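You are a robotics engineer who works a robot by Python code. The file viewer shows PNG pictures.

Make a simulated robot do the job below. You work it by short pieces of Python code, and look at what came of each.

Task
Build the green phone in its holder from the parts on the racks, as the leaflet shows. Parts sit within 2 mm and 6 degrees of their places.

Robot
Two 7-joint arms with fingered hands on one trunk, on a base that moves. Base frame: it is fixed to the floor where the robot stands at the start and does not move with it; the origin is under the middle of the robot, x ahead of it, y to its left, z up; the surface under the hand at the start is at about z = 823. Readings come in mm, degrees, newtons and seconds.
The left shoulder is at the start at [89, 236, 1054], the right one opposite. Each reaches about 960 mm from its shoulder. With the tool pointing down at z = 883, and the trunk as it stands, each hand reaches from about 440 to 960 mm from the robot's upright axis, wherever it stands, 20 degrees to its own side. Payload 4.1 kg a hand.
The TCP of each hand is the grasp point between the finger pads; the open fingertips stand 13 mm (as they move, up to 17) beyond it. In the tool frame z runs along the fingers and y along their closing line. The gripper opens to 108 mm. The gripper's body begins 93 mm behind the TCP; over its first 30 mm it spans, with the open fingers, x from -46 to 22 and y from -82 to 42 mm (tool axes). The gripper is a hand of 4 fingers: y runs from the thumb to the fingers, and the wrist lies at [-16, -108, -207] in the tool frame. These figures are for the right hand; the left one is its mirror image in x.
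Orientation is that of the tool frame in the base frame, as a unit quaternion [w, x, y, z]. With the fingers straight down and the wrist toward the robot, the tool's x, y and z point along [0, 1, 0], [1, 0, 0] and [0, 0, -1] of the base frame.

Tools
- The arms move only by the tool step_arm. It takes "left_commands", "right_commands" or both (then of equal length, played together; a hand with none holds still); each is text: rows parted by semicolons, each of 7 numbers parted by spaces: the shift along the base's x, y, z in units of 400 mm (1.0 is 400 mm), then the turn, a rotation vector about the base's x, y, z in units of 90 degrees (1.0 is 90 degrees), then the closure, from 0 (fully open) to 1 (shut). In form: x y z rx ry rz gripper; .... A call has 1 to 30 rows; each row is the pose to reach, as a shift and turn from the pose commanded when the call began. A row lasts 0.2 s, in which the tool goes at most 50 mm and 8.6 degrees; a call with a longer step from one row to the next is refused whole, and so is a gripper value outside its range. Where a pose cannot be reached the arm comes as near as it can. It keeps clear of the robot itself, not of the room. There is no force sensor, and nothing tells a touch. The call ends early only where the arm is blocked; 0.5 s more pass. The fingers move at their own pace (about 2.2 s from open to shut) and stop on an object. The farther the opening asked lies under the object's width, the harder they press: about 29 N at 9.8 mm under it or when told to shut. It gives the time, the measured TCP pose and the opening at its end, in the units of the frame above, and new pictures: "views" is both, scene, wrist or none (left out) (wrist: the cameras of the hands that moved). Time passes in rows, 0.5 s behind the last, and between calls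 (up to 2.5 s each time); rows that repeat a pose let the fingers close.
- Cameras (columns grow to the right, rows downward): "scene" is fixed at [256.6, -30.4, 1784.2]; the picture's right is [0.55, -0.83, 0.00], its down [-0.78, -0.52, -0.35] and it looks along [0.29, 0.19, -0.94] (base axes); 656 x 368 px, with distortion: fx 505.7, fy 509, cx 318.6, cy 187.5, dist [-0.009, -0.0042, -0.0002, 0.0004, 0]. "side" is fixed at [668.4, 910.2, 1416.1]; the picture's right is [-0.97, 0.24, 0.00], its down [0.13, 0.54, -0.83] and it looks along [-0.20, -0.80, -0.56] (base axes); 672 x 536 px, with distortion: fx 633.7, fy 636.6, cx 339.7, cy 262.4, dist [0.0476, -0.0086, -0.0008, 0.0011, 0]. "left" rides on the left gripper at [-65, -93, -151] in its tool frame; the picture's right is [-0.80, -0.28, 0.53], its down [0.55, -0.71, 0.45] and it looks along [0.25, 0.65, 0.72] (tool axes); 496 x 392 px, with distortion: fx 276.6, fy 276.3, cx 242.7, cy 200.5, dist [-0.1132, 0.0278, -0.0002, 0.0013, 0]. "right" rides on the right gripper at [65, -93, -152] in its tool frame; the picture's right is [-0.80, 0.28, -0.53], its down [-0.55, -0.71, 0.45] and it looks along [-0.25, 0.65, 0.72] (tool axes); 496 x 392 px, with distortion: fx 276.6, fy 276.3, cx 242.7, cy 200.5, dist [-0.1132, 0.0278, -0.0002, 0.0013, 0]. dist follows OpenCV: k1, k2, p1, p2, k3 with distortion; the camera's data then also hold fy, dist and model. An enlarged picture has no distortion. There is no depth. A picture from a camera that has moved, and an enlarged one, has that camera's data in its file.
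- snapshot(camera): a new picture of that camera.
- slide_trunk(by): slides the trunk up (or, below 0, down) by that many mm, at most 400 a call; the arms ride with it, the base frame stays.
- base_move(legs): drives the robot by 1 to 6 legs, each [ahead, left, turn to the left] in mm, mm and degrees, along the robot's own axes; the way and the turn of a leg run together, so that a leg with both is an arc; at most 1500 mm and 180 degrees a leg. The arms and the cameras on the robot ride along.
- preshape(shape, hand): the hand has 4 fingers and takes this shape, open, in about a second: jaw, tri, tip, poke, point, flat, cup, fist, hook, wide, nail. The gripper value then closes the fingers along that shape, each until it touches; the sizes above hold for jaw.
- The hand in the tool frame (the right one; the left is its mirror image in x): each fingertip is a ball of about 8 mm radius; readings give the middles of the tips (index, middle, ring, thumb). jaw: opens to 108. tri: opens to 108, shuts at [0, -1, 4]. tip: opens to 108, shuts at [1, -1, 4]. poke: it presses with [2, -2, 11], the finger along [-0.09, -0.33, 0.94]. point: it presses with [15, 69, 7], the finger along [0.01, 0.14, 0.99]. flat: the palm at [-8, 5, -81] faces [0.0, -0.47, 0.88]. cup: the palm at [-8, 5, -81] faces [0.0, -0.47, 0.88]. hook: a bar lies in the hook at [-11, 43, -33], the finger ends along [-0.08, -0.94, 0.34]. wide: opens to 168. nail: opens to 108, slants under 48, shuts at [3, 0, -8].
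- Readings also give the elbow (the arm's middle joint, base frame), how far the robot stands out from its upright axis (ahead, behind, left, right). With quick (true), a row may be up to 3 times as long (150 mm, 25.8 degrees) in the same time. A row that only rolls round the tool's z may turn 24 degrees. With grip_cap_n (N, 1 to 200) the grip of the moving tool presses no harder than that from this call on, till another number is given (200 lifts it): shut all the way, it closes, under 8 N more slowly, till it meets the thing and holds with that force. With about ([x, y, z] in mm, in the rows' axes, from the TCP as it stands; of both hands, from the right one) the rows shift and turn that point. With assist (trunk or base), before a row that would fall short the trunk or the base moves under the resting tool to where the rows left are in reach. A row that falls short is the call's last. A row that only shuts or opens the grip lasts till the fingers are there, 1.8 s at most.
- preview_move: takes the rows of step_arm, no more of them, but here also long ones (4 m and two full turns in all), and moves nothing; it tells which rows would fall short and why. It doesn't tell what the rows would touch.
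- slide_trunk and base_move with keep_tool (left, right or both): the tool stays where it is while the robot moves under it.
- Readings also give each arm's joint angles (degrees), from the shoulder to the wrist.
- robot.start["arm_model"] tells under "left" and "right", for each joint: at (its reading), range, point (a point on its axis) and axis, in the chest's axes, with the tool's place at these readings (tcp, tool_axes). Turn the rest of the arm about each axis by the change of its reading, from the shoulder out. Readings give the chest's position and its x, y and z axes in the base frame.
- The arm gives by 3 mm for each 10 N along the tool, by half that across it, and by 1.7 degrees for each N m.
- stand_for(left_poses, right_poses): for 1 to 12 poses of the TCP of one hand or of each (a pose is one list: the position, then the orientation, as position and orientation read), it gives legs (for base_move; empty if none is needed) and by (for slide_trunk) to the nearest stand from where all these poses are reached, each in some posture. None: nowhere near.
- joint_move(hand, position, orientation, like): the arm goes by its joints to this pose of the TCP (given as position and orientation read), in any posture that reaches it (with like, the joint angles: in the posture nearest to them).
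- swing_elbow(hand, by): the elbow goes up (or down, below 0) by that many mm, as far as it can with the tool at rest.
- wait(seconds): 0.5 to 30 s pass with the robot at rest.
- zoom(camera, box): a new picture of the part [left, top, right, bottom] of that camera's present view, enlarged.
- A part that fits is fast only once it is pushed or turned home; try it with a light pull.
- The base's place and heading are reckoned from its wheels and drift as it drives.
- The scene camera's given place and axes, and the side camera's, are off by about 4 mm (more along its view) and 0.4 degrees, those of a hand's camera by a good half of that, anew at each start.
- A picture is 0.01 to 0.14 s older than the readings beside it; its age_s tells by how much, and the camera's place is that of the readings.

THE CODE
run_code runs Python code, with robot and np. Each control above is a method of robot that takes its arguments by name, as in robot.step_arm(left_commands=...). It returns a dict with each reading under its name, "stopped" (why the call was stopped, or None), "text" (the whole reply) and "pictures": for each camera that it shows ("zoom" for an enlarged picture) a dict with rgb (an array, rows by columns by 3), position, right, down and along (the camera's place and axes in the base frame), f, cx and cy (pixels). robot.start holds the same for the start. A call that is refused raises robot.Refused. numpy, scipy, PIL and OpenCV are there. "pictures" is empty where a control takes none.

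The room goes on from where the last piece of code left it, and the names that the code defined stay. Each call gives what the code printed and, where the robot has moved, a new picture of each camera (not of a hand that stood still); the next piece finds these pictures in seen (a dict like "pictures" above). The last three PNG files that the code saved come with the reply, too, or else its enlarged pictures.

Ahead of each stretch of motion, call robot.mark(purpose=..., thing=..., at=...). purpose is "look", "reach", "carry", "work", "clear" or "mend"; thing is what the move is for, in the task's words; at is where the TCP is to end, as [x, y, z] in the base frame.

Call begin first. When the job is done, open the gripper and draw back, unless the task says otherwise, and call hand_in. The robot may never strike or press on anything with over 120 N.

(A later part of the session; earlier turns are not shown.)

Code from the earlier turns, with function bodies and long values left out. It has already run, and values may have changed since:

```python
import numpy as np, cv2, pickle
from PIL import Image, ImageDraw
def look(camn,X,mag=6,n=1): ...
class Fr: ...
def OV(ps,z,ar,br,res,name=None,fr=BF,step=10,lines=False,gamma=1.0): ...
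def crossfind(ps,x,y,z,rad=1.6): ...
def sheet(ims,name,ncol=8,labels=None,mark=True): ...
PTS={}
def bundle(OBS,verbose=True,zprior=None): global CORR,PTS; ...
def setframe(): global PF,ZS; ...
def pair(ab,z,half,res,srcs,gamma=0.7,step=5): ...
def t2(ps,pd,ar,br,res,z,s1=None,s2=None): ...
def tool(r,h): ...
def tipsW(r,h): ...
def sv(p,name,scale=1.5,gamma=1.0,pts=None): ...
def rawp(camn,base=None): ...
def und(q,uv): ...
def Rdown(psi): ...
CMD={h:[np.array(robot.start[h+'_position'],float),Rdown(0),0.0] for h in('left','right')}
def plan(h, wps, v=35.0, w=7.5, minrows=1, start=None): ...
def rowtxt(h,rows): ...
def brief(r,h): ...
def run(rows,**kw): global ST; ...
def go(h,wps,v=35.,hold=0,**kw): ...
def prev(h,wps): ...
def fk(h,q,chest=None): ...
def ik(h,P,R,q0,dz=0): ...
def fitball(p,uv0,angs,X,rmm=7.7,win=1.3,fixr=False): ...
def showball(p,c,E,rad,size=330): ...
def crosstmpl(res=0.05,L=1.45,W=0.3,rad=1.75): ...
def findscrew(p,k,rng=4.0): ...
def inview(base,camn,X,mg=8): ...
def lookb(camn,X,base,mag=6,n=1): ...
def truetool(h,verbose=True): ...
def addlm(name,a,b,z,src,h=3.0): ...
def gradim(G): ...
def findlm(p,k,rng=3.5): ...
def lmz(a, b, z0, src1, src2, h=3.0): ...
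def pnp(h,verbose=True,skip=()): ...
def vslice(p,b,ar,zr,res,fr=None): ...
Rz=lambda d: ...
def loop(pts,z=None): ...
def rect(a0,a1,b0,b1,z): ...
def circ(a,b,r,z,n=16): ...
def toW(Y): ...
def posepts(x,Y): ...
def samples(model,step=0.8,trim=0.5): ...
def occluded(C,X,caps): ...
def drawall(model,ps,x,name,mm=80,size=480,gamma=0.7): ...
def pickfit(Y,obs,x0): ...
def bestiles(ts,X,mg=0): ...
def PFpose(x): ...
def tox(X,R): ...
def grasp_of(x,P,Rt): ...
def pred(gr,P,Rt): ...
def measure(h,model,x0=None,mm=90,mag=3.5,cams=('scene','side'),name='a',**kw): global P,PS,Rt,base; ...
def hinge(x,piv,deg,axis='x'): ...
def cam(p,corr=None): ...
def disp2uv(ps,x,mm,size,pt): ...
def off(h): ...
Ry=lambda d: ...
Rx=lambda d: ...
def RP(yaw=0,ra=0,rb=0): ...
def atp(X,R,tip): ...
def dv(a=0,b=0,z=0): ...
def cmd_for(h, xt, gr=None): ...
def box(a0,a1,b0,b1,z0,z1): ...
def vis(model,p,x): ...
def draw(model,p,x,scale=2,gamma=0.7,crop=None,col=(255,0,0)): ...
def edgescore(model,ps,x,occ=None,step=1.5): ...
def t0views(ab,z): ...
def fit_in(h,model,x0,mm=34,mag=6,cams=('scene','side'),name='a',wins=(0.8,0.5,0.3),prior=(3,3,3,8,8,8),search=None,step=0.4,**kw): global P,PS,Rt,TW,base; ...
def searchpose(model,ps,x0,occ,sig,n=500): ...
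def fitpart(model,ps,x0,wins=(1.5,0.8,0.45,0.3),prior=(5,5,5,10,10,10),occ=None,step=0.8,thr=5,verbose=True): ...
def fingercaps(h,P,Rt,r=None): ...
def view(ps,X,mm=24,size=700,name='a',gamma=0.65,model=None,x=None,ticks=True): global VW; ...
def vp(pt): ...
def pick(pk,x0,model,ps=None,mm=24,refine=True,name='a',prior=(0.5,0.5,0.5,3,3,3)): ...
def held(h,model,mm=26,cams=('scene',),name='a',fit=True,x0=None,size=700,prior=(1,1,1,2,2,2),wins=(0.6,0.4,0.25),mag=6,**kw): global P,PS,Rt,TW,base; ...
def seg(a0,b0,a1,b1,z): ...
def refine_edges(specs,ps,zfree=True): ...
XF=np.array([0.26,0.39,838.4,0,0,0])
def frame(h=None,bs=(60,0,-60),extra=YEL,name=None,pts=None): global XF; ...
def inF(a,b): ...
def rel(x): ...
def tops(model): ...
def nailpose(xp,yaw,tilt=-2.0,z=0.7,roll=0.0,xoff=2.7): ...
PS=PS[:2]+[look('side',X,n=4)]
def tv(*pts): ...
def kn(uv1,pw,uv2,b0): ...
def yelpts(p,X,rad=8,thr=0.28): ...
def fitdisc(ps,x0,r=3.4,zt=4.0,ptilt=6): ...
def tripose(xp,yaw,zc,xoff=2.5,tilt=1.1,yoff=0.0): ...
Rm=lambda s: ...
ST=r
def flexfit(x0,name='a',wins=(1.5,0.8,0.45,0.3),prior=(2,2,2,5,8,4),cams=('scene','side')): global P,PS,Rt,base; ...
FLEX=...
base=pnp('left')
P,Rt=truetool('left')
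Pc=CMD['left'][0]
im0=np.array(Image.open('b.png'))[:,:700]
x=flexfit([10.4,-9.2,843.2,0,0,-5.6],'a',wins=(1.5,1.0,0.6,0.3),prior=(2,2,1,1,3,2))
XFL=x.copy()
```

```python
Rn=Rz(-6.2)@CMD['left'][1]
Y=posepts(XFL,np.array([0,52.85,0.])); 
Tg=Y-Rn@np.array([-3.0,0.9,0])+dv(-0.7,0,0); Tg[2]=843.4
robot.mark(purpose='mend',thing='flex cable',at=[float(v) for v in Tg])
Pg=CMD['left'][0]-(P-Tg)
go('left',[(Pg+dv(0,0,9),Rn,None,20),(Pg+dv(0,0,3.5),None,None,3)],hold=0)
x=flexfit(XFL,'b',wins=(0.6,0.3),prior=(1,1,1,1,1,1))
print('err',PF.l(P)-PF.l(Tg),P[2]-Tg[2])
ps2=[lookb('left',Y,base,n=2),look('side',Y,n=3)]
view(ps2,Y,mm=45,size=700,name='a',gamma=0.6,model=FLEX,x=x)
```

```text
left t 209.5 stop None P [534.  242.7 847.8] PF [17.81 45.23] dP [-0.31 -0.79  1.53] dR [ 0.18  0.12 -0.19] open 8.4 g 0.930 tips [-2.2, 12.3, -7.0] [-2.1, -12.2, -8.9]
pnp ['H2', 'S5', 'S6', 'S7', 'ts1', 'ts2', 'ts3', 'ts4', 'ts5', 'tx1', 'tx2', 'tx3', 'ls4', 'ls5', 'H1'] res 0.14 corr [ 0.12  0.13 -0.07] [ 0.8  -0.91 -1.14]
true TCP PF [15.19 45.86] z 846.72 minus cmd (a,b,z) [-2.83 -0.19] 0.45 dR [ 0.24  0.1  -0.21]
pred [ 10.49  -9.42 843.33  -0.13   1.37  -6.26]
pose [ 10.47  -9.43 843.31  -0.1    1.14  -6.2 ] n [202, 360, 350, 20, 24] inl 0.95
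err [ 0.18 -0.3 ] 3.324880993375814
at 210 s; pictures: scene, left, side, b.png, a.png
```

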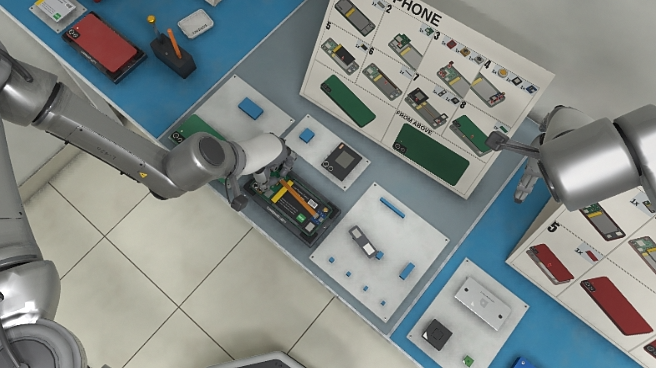

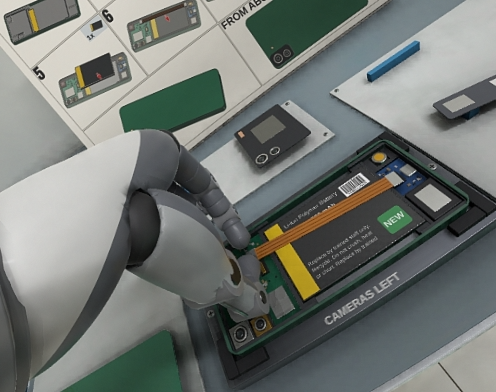

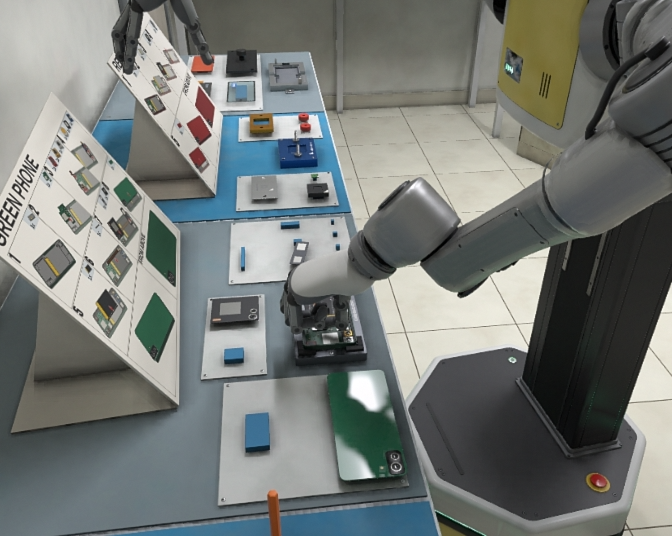

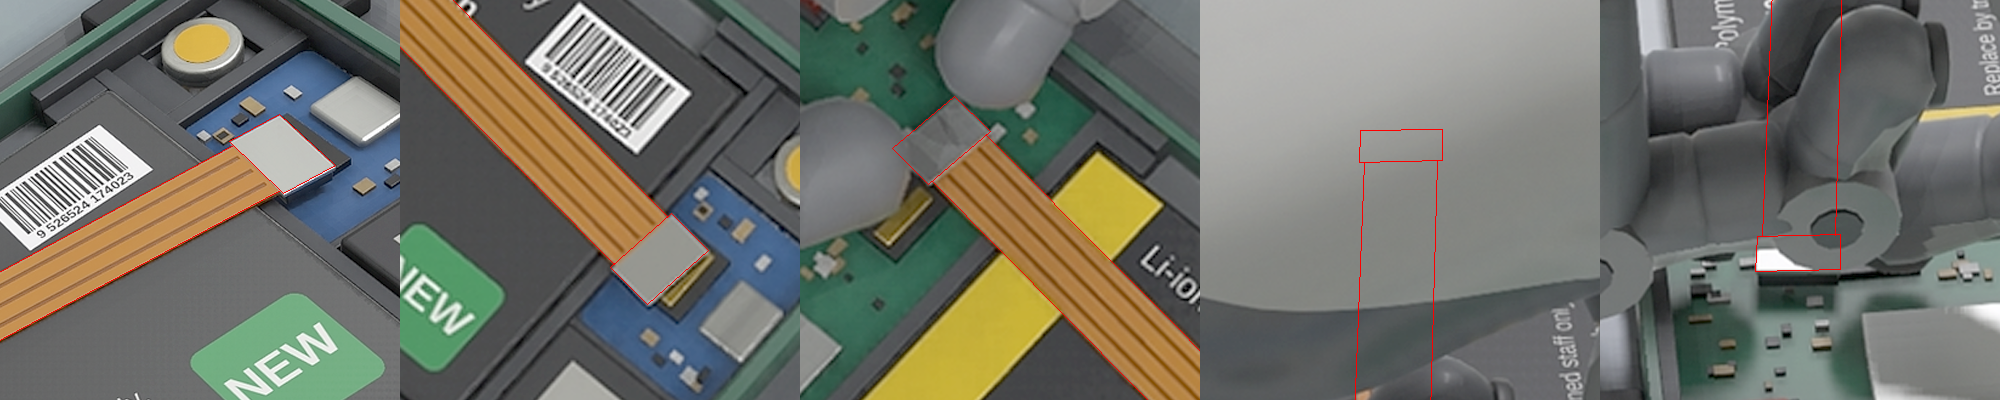

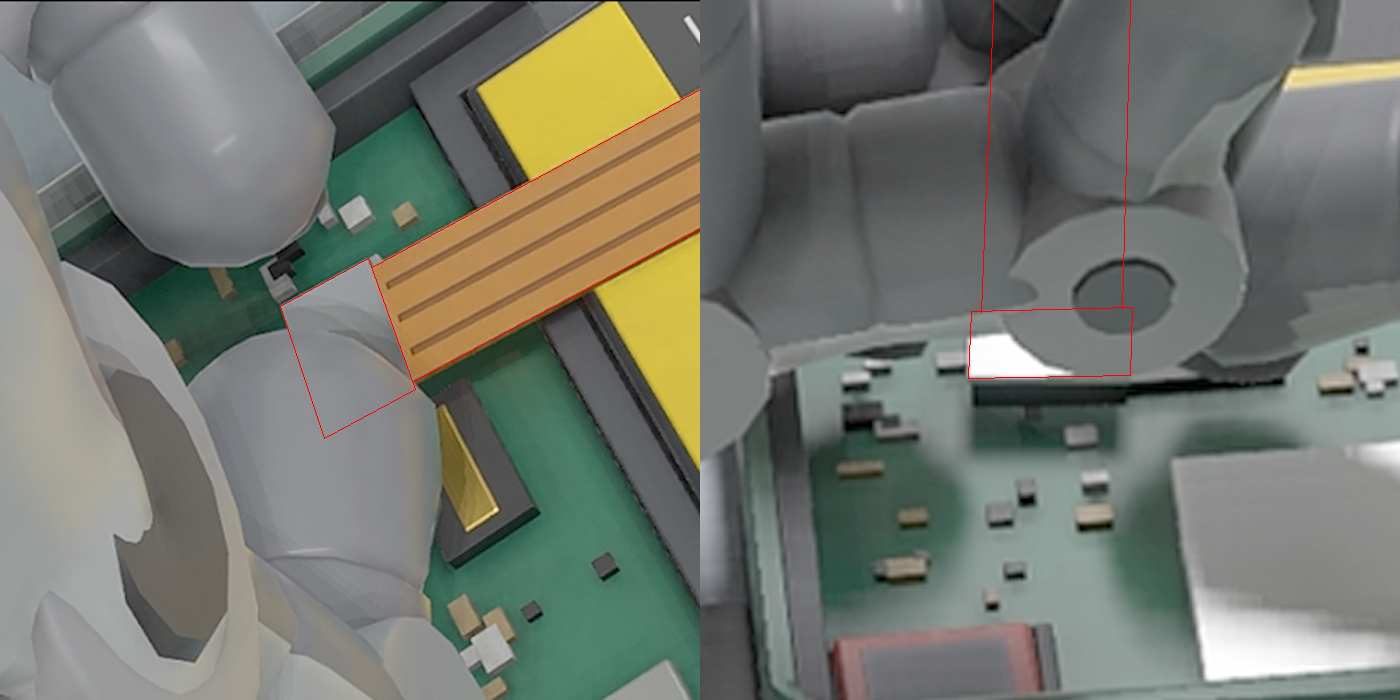

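```python
Pg=CMD['left'][0]-(P-Tg)+dv(0,0,-0.2)
go('left',[(Pg,None,None,1.8),(Pg+dv(0.4,0,0),None,0.955),(None,None,0.98)],hold=1,grip_cap_n=3)
x=flexfit(XFL,'a',wins=(2.0,1.2,0.6,0.3),prior=(2,2,1,2,2,3),cams=('scene',))
print('err',PF.l(P)-PF.l(Tg),P[2]-Tg[2]); print(grasp_of(x,P,Rt)[0])
```

```text
left t 211.3 stop None P [533.  242.  844.4] PF [16.91 44.41] dP [-1.57 -1.76  1.65] dR [ 0.18  0.12 -0.19] open 3.5 g 0.980 tips [-2.7, 8.5, -8.3] [-2.1, -11.1, -9.2]
pnp ['H2', 'S5', 'S6', 'S7', 'ts1', 'ts2', 'ts3', 'ts4', 'ts5', 'tx1', 'tx2', 'tx3', 'ls4', 'ls5', 'H1'] res 0.12 corr [ 0.1   0.09 -0.07] [ 2.06 -1.1  -0.49]
true TCP PF [15.41 45.41] z 842.98 minus cmd (a,b,z) [-2.82 -0.95] 0.23 dR [ 0.24  0.06 -0.14]
pred [ 10.49  -9.42 843.33  -0.13   1.37  -6.26]
pose [ 10.76  -9.71 843.64   0.23   0.73  -5.44] n [197, 347, 318] inl 0.96
err [ 0.41 -0.76] -0.420607698312665
[-54.93   1.66   6.26]
at 211 s; pictures: scene, left, side, a.png
```

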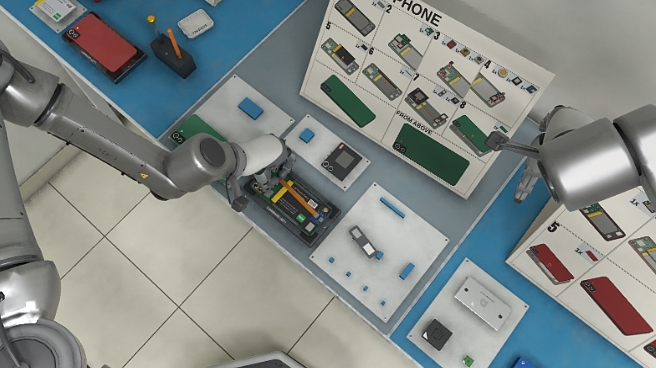

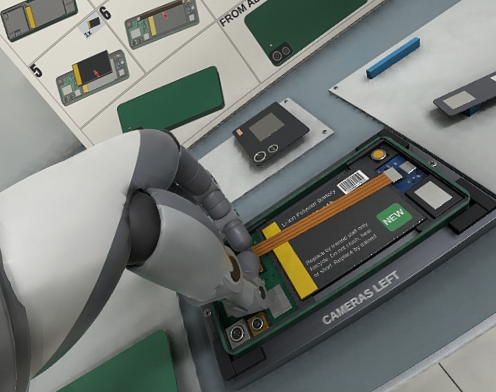

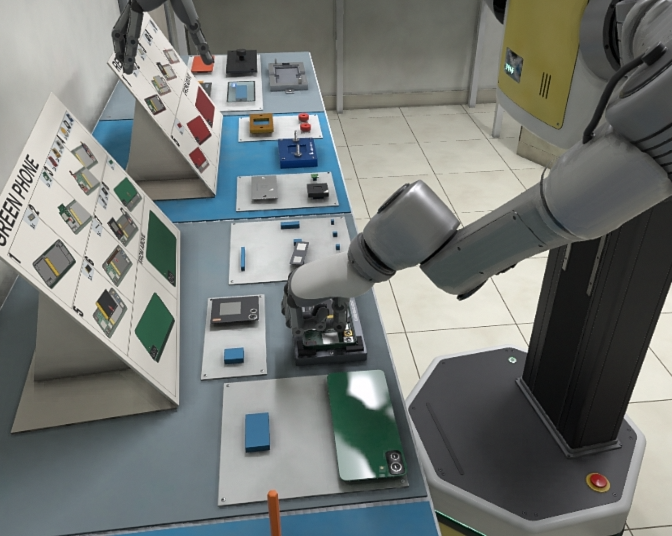

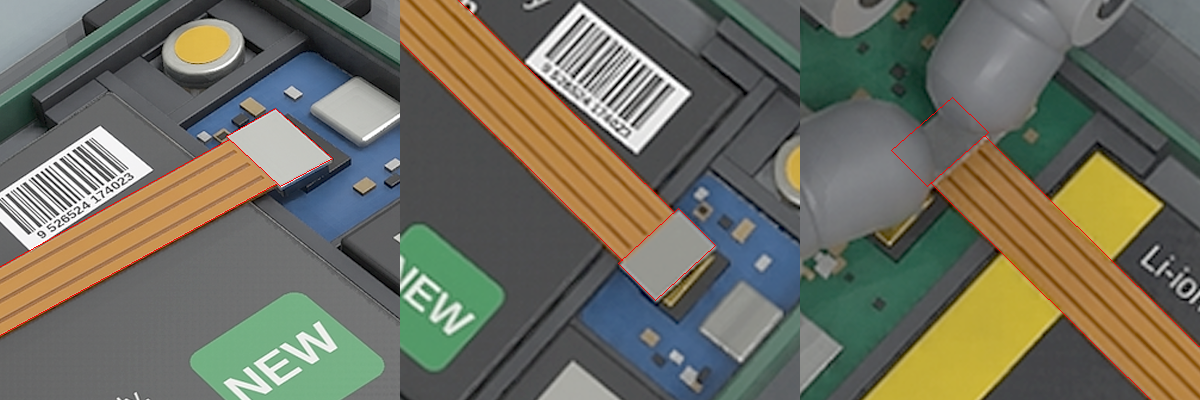

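```python
GR=grasp_of(x,P,Rt)
Pn,Rn=cmd_for('left',[6.1,-12.3,x[2]+0.2,x[3],x[4],-0.2])
go('left',[(Pn,Rn,None,2.0)],hold=1)
x=flexfit(None,'a',wins=(2.0,1.2,0.6,0.3),prior=(2,2,1,2,2,3),cams=('scene',))
print(grasp_of(x,P,Rt)[0])
frame('left',extra=[],pts=[(-33,-30),(0,-79),(33,-40)]); print(rel(x))
for s in(-1,1):
    Y=posepts(x,np.array([0,s*52.85,0.])); print(PF.l(Y),Y[2])
```

```text
left t 213.2 stop None P [524.5 242.5 844.3] PF [ 8.41 43.83] dP [-0.13 -0.11  1.35] dR [-0.15  0.43 -0.14] open 2.1 g 0.980 tips [-3.0, 8.4, -6.2] [-2.5, -8.9, -9.0]
pnp ['H2', 'S5', 'S6', 'S7', 'ts1', 'ts2', 'ts3', 'ts4', 'ts5', 'tx1', 'tx2', 'tx3', 'ls4', 'ls5'] res 0.14 corr [ 0.02  0.08 -0.07] [ 0.42 -1.21 -0.05]
true TCP PF [ 6.02 43.23] z 843.69 minus cmd (a,b,z) [-2.51 -0.73] 0.74 dR [-0.09  0.24 -0.12]
pred [  6.44 -12.07 844.68  -0.12   0.85  -0.18]
pose [  5.96 -12.23 843.41  -0.06   1.02  -1.42] n [203, 377, 348] inl 0.98
[-54.93   1.12   7.52]
pose [ -0.46  -0.34 838.4    0.     0.     0.07] n [384, 658, 566, 184, 111, 195] inl 0.80
[  6.41 -11.9    5.01  -0.06   1.02  -1.49]
[  4.65 -65.06] 843.4643190054602
[ 7.26 40.61] 843.3512587789343
at 213 s; pictures: scene, left, side, a.png
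```

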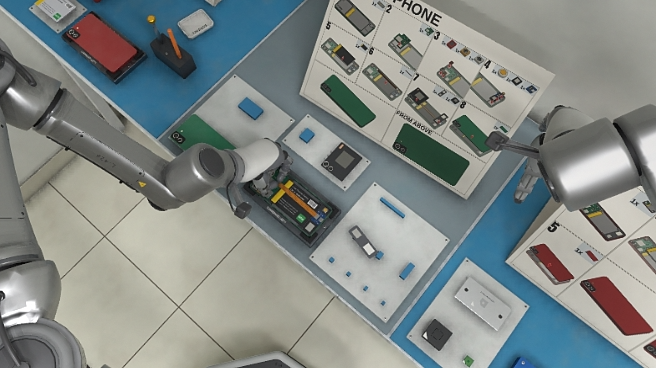

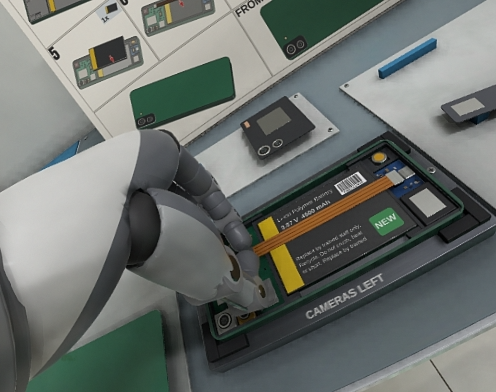

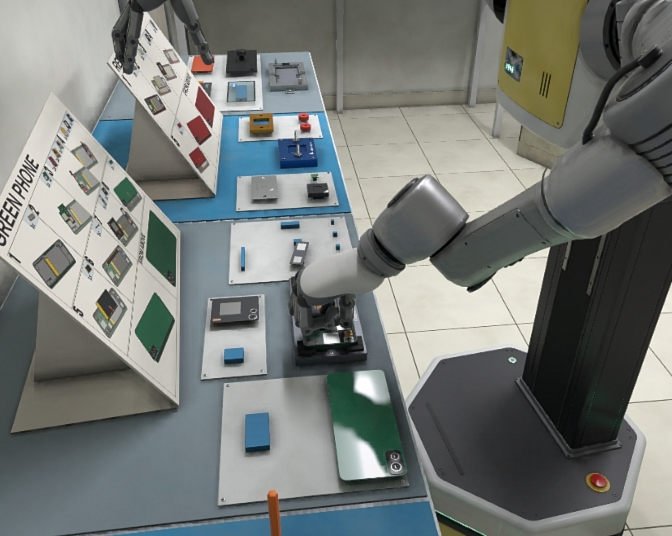

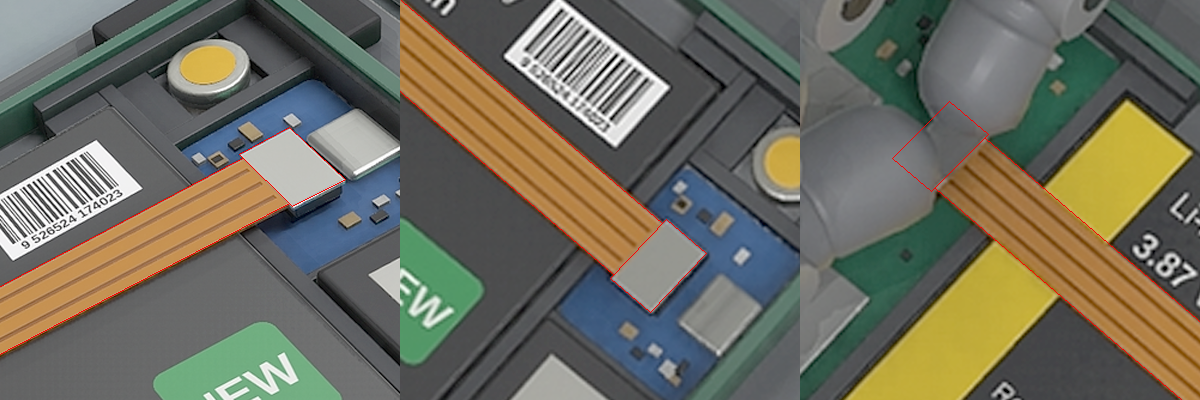

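```python
GR=grasp_of(x,P,Rt)
ab=inF(6.0,-12.05)
Pn,Rn=cmd_for('left',[ab[0],ab[1],x[2]-0.5,x[3],x[4],XF[5]-0.1])
print(PF.l(Pn)-PF.l(CMD['left'][0]))
go('left',[(Pn,Rn,None,0.9)],hold=1)
x=flexfit(None,'a',wins=(2.0,1.2,0.6,0.3),prior=(2,2,1,2,2,3),cams=('scene',))
print(grasp_of(x,P,Rt)[0])
frame('left',extra=[],pts=[(-33,-30),(0,-79),(33,-40)]); print(rel(x))
def plugs(x):
    for s in(-1,1):
        Y=posepts(x,np.array([0,s*52.85,0.])); print('plug',(Rz(-XF[5])@np.r_[PF.l(Y)-XF[:2],0])[:2],'%.2f'%Y[2])
plugs(x)
```

```text
[-1.75 -0.17]
left t 214.2 stop None P [524.7 242.5 843.7] PF [ 8.61 43.85] dP [ 1.82 -0.17  1.25] dR [-0.12  0.12  0.04] open 3.6 g 0.980 tips [-2.9, 9.6, -8.5] [-2.5, -8.9, -9.0]
pnp ['H2', 'S5', 'S6', 'S7', 'ts1', 'ts2', 'ts3', 'ts4', 'ts5', 'tx1', 'tx2', 'tx3', 'ls4', 'ls5'] res 0.14 corr [-0.05 -0.03 -0.31] [ 0.17  0.99 -0.95]
true TCP PF [ 5.47 44.34] z 842.77 minus cmd (a,b,z) [-1.31  0.55] 0.32 dR [-0.03  0.01 -0.31]
pred [  6.57 -11.1  842.4    0.04   0.8   -0.22]
pose [  5.56 -12.17 843.43  -0.1    0.92  -1.43] n [204, 389, 364] inl 0.98
[-56.13   0.16   6.59]
pose [ -0.47  -0.06 838.4    0.     0.     0.06] n [383, 657, 555, 180, 110, 189] inl 0.81
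[  6.01 -12.12   5.03  -0.1    0.92  -1.49]
plug [  4.64 -64.95] 843.53
plug [ 7.38 40.72] 843.34
at 214 s; pictures: scene, side, a.png
```

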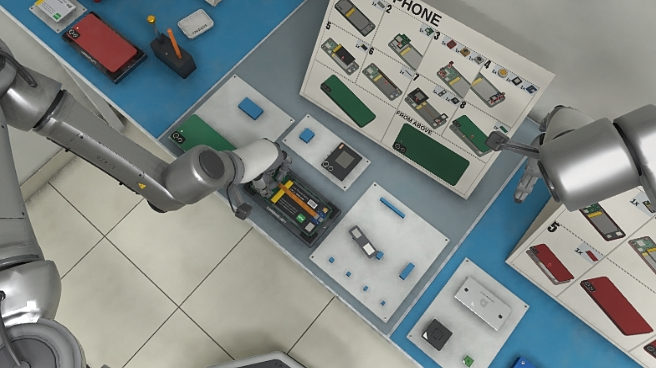

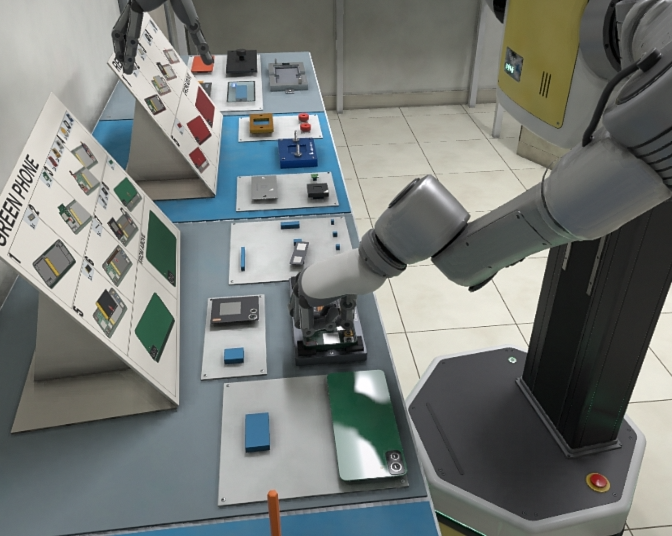

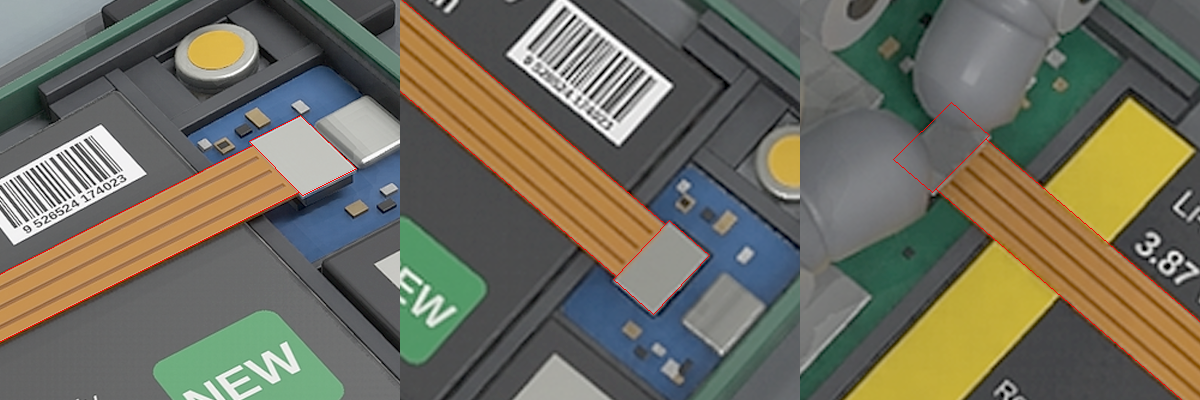

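```python
Pc=CMD['left'][0]
go('left',[(Pc+dv(0.5,0,0.2),None,0.96),(None,None,0.935)],hold=1)
x=flexfit(x,'a',wins=(2.0,1.2,0.6,0.3),prior=(2,2,1,2,2,3),cams=('scene',))
frame('left',extra=[],pts=[(-33,-30),(0,-79),(33,-40)]); print(rel(x)); plugs(x)
Y=posepts(x,np.array([0,52.85,0.]))
TW=P+np.array(ST['left_fingertips'])@Rt.T; print([(PF.l(t),round(t[2],1)) for t in TW[[0,3]]],PF.l(Y))
ps2=[lookb('left',Y,base,n=2),look('scene',Y,n=3)]
view(ps2,Y,mm=30,size=700,name='b',gamma=0.6,model=FLEX,x=x)
```

```text
left t 215.0 stop None P [522.  243.4 843.5] PF [ 5.82 44.41] dP [-1.37  0.8   0.85] dR [-0.2   0.2   0.03] open 7.5 g 0.935 tips [-3.4, 11.3, -7.5] [-2.1, -12.4, -9.2]
pnp ['H2', 'S5', 'S6', 'S7', 'ts1', 'ts2', 'ts3', 'ts4', 'ts5', 'tx1', 'tx2', 'tx3', 'ls4', 'ls5'] res 0.13 corr [ 0.15  0.11 -0.03] [ 0.49  0.33 -1.29]
true TCP PF [ 4.67 43.56] z 842.93 minus cmd (a,b,z) [-2.61 -0.23] 0.28 dR [-0.1   0.11  0.  ]
pred [  5.56 -12.17 843.43  -0.1    0.92  -1.43]
pose [  5.53 -12.37 843.42  -0.22   1.2   -1.72] n [197, 391, 372] inl 0.95
pose [ -0.46  -0.21 838.4    0.     0.     0.05] n [348, 624, 547, 180, 107, 190] inl 0.83
[  5.97 -12.16   5.02  -0.22   1.2   -1.77]
plug [  4.34 -64.99] 843.62
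plug [ 7.6  40.66] 843.21
[(array([15.57, 41.21]), np.float64(851.4)), (array([-8.18, 42.6 ]), np.float64(851.7))] [ 7.11 40.45]
at 215 s; pictures: scene, left, side, a.png, b.png
```

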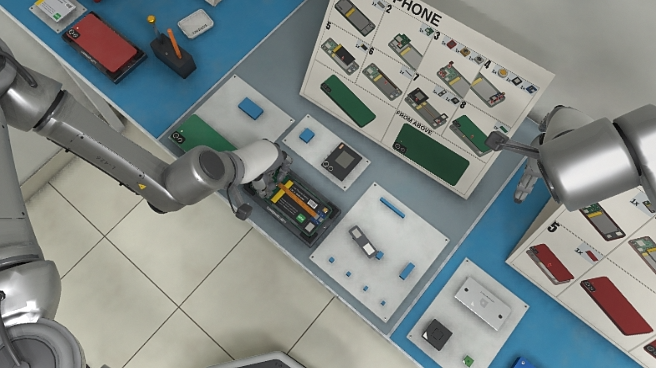

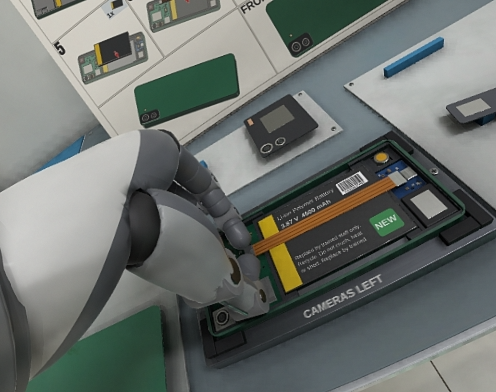

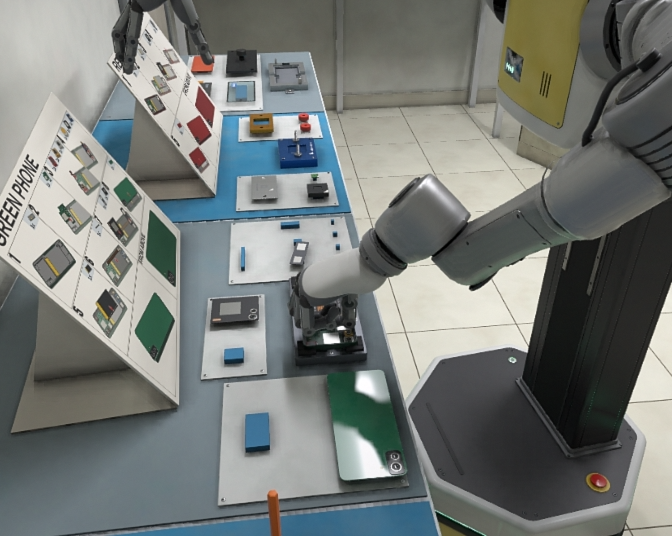

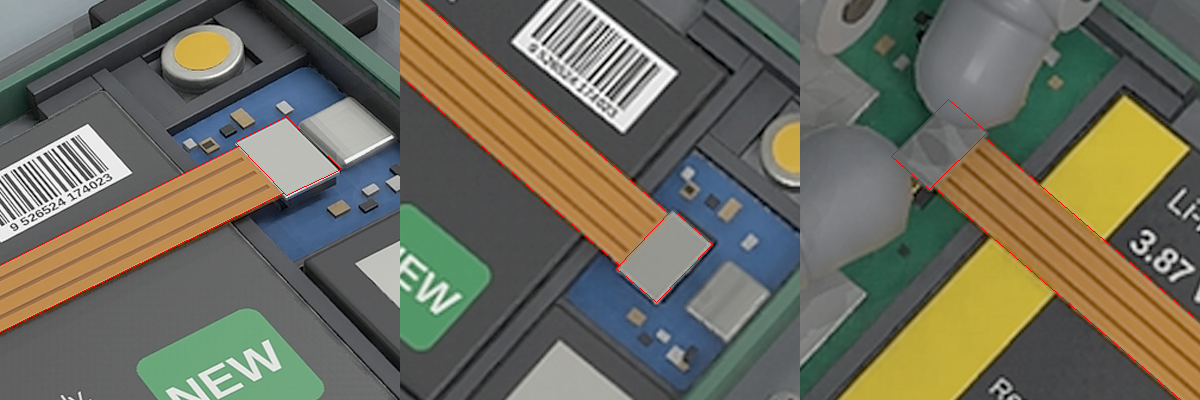

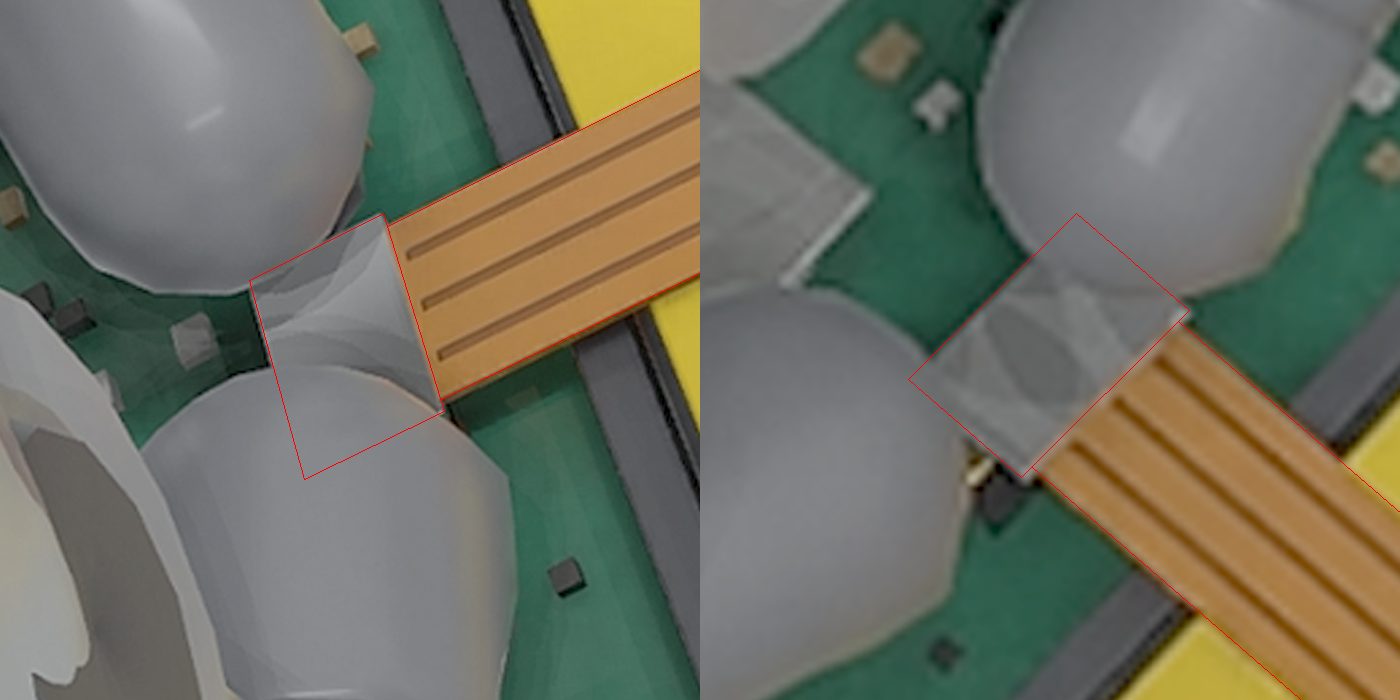

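```python
Pc=CMD['left'][0]
go('left',[(Pc+dv(-1.7,0,0.1),None,None,0.6)],hold=1)
x=flexfit(x+[-0.5,0,0,0,0,1],'a',wins=(2.0,1.2,0.6,0.3),prior=(2,2,1,2,2,3),cams=('scene',))
frame('left',extra=[],pts=[(-33,-30),(0,-79),(33,-40)]); print(rel(x)); plugs(x)
```

```text
left t 215.9 stop None P [521.6 240.8 844.9] PF [ 5.75 41.78] dP [-0.09 -2.02  2.15] dR [-0.2   0.2   0.03] open 7.6 g 0.935 tips [-1.7, 11.1, -7.6] [-2.1, -12.4, -9.2]
pnp ['H2', 'S5', 'S6', 'S7', 'ts1', 'ts2', 'ts3', 'ts4', 'ts5', 'tx1', 'tx2', 'tx3', 'ls4', 'ls5'] res 0.14 corr [0.08 0.08 0.  ] [ 0.76 -0.08 -1.28]
true TCP PF [ 3.55 42.92] z 842.97 minus cmd (a,b,z) [-2.03 -0.86] 0.22 dR [-0.08  0.09  0.01]
pred [  5.03 -12.37 843.42  -0.22   1.2   -0.72]
pose [  5.53 -12.27 843.43  -0.17   1.19  -1.57] n [197, 395, 382] inl 0.95
pose [ -0.45  -0.22 838.4    0.     0.     0.05] n [348, 626, 541, 181, 112, 192] inl 0.82
[  5.98 -12.05   5.03  -0.17   1.19  -1.61]
plug [  4.49 -64.88] 843.58
plug [ 7.46 40.78] 843.27
at 216 s; pictures: scene, side, a.png
```

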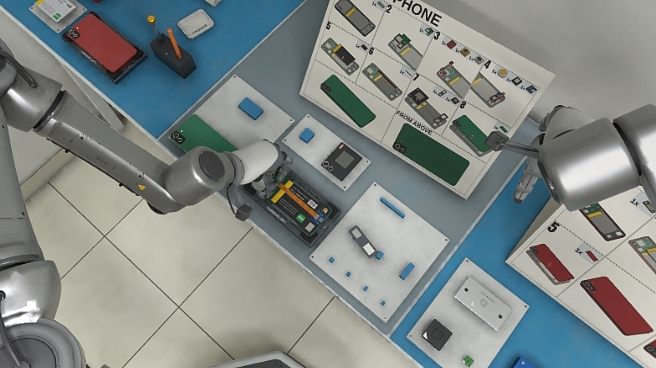

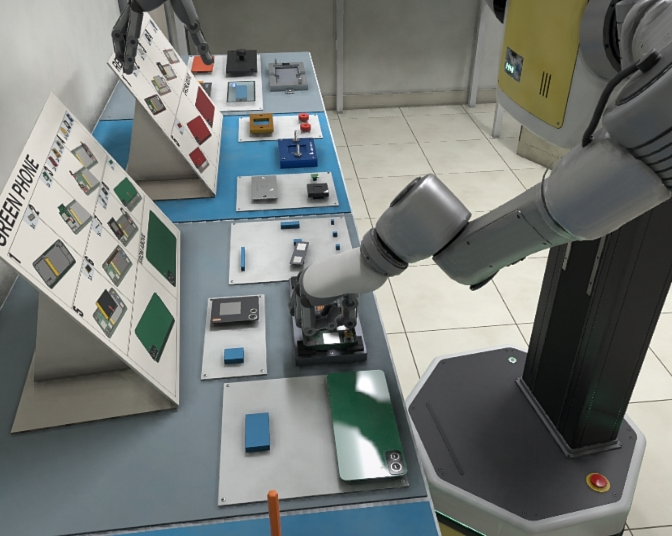

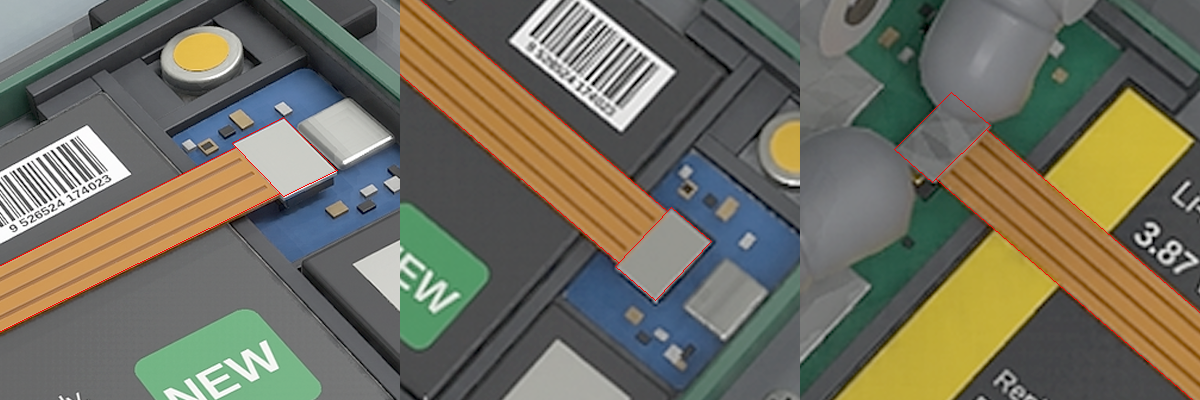

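```python
Pc=CMD['left'][0]
go('left',[(Pc+dv(-1.2,0.3,-0.2),None,None,0.6)],hold=1)
x=flexfit(x+[-0.3,0,0,0,0,0.5],'a',wins=(2.0,1.2,0.6,0.3),prior=(2,2,1,2,2,3),cams=('scene',))
frame('left',extra=[],pts=[(-33,-30),(0,-79),(33,-40)]); print(rel(x)); plugs(x)
Y=posepts(x,np.array([0,52.85,0.]))
ps2=[lookb('left',Y,base,n=2),look('scene',Y,n=3)]
view(ps2,Y,mm=30,size=700,name='b',gamma=0.6,model=FLEX,x=x)
```

```text
left t 216.8 stop None P [521.4 243.2 843.9] PF [ 5.25 44.13] dP [ 0.86 -0.07  1.35] dR [-0.2   0.2   0.03] open 7.2 g 0.935 tips [-1.7, 11.1, -7.6] [-2.1, -12.4, -9.2]
pnp ['H2', 'S5', 'S6', 'S7', 'ts1', 'ts2', 'ts3', 'ts4', 'ts5', 'tx1', 'tx2', 'tx3', 'ls4', 'ls5'] res 0.14 corr [ 0.07  0.16 -0.07] [ 1.05 -1.33  0.38]
true TCP PF [ 3.04 44.1 ] z 842.58 minus cmd (a,b,z) [-1.34  0.01] 0.03 dR [-0.06  0.08  0.01]
pred [  5.23 -12.27 843.43  -0.17   1.19  -1.07]
pose [  5.49 -12.43 843.5   -0.28   1.12  -1.48] n [185, 396, 381] inl 0.96
pose [ -0.46  -0.22 838.4    0.     0.     0.04] n [344, 617, 542, 181, 113, 192] inl 0.82
[  5.93 -12.21   5.1   -0.28   1.12  -1.52]
plug [  4.54 -65.04] 843.75
plug [ 7.33 40.62] 843.24
at 217 s; pictures: scene, side, a.png, b.png
```

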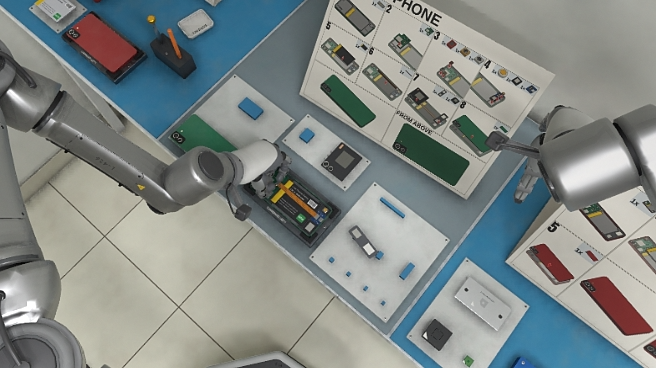

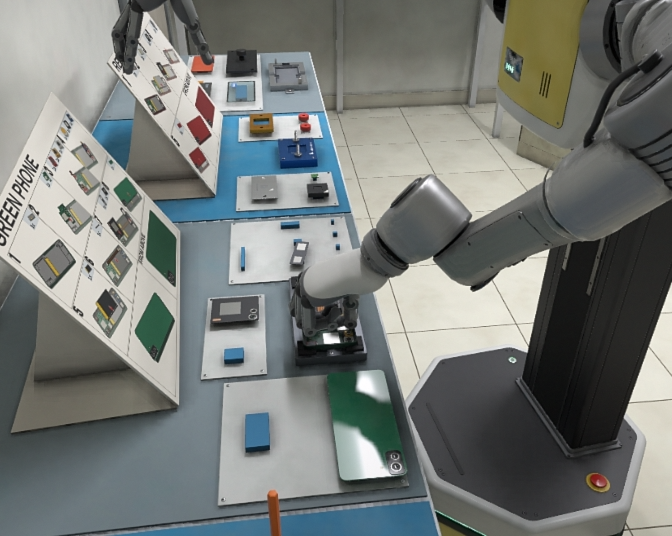

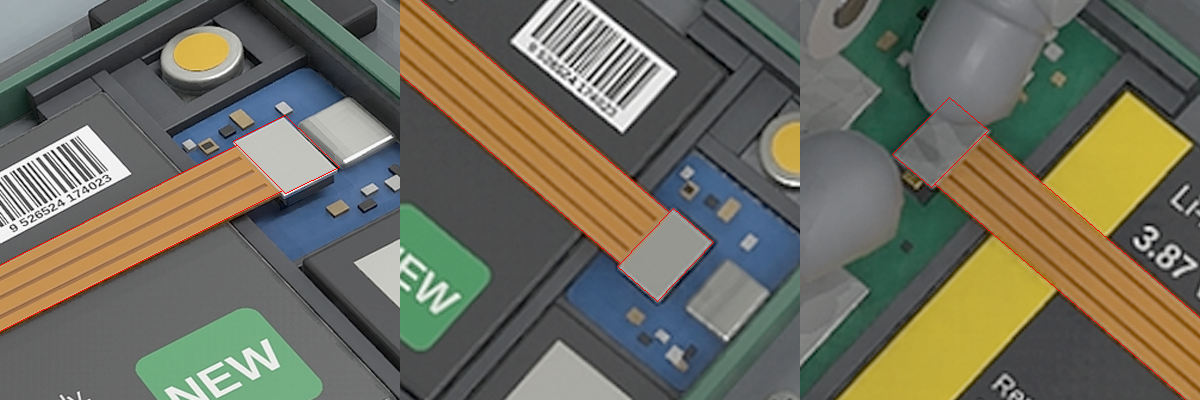

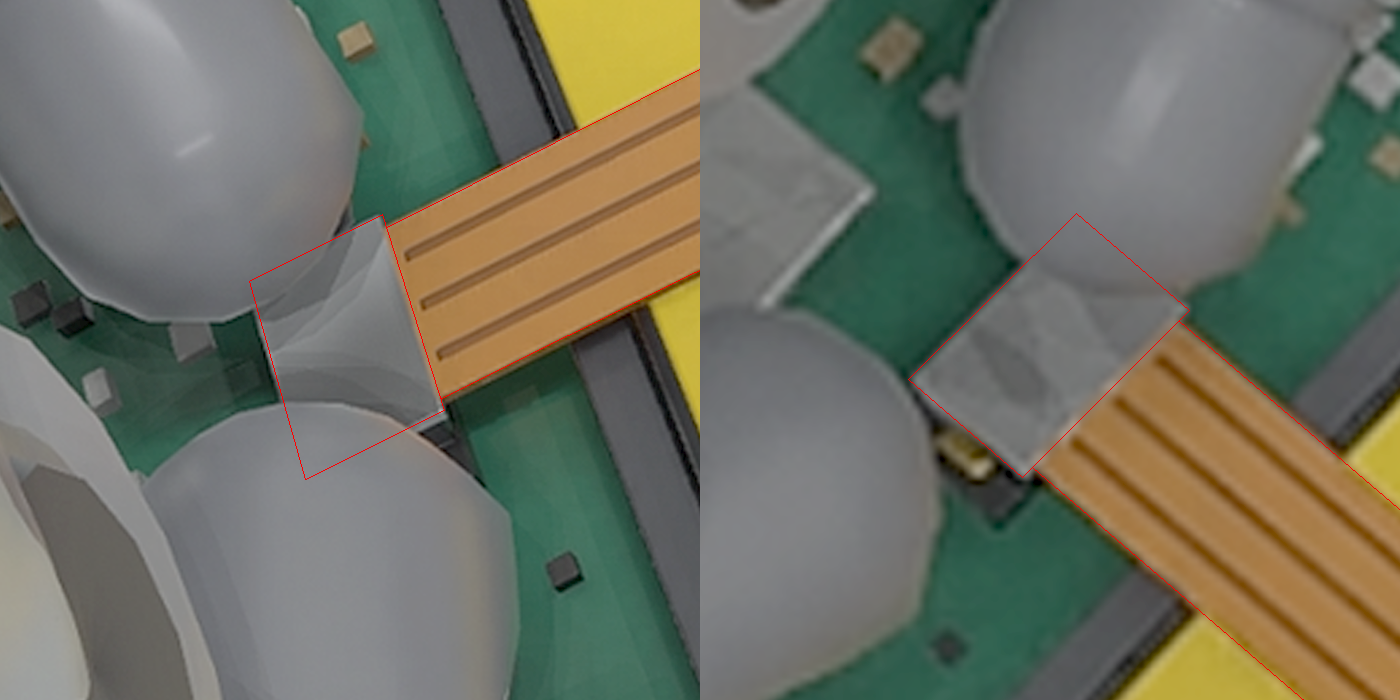

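```python
Pc=CMD['left'][0]
P1=Pc+dv(-5.3,-0.3,0.1)
robot.mark(purpose='work',thing='flex cable',at=[float(v) for v in P1])
go('left',[(Pc+dv(2.2,0,0.5),None,None,3),(Pc+dv(1.0,0,4.5),None,None,4.5),(P1+dv(0,0,4.5),None,None,7),(P1,None,None,2.3)],hold=0,grip_cap_n=5)
base=pnp('left');P,Rt=truetool('left'); TW=P+np.array(ST['left_fingertips'])@Rt.T; print([(PF.l(t),round(t[2],1)) for t in TW[[0,3]]])
P2=P1+dv(-3.0,-105.6,0)
go('left',[(P1+dv(0,-3,8),None,None,8),(P2+dv(0,4,8),None,None,33),(P2+dv(0,0,4.5),None,None,6),(P2,None,None,2.3)],hold=0)
base=pnp('left');P,Rt=truetool('left'); TW=P+np.array(ST['left_fingertips'])@Rt.T; print([(PF.l(t),round(t[2],1)) for t in TW[[0,3]]])
pts_=[look('scene',PF.w(a,b,834),n=3) for a in(110,150) for b in(-45,0)]
OV(pts_,834.95,(78,182),(-72,22),0.1,'a',fr=PF,step=5,gamma=0.6)
pss=look('side',PF.w(130,-25,832),mag=5,n=3); sv(pss,'b',scale=1.8,gamma=0.6)
print([ (k,PF.l(PTS[k]),round(PTS[k][2],2)) for k in PTS if k[:2] in('ts','tx')])
```

```text
left t 218.1 stop None P [514.  243.8 845.6] PF [-2.17 43.79] dP [-1.24  0.16  2.95] dR [-0.2   0.2   0.03] open 7.9 g 0.935 tips [-2.8, 11.4, -7.7] [-2.1, -12.4, -9.2]
pnp ['H2', 'S5', 'S6', 'S7', 'ts1', 'ts2', 'ts3', 'ts4', 'ts5', 'tx1', 'tx2', 'tx3', 'ls4', 'ls5'] res 0.14 corr [ 0.14  0.11 -0.08] [ 1.23 -1.27 -0.52]
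true TCP PF [-3.5  43.61] z 843.28 minus cmd (a,b,z) [-2.58 -0.18] 0.63 dR [-0.09  0.09  0.01]
[(array([ 7.49, 41.88]), np.float64(851.8)), (array([-16.35,  42.65]), np.float64(852.0))]
left t 220.1 stop None P [499.7 138.7 844.8] PF [ -3.05 -62.27] dP [ 0.8  -0.57  2.15] dR [-0.05  0.03  0.04] open 6.4 g 0.935 tips [-2.8, 10.7, -7.0] [-2.1, -12.4, -9.2]
pnp ['H2', 'S5', 'S6', 'S7', 'S8', 'S9', 'ts2', 'tx1', 'tx2', 'tx3', 'ls1', 'ls2', 'ls3', 'ls4', 'ls5', 'ls6', 'po2'] res 0.09 corr [0.11 0.09 0.01] [ 1.69  1.05 -1.66]
true TCP PF [ -5.34 -62.22] z 843.94 minus cmd (a,b,z) [-1.42 -0.41] 1.29 dR [-0.06  0.03  0.03]
[(array([  4.98, -64.05]), np.float64(851.8)), (array([-18.2 , -63.19]), np.float64(852.7))]
[('ts1', array([152.02, -12.98]), np.float64(834.94)), ('ts2', array([152.01, -40.99]), np.float64(834.96)), ('ts3', array([121.81, -13.  ]), np.float64(834.99)), ('ts4', array([121.83, -40.99]), np.float64(834.96)), ('ts5', array([160.53,  -2.98]), np.float64(834.93)), ('tx1', array([-43.4 ,  20.17]), np.float64(835.94)), ('tx2', array([-43.4 ,   0.14]), np.float64(835.98)), ('tx3', array([-43.4 , -21.87]), np.float64(835.99))]
at 220 s; pictures: scene, left, side, a.png, b.png
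```

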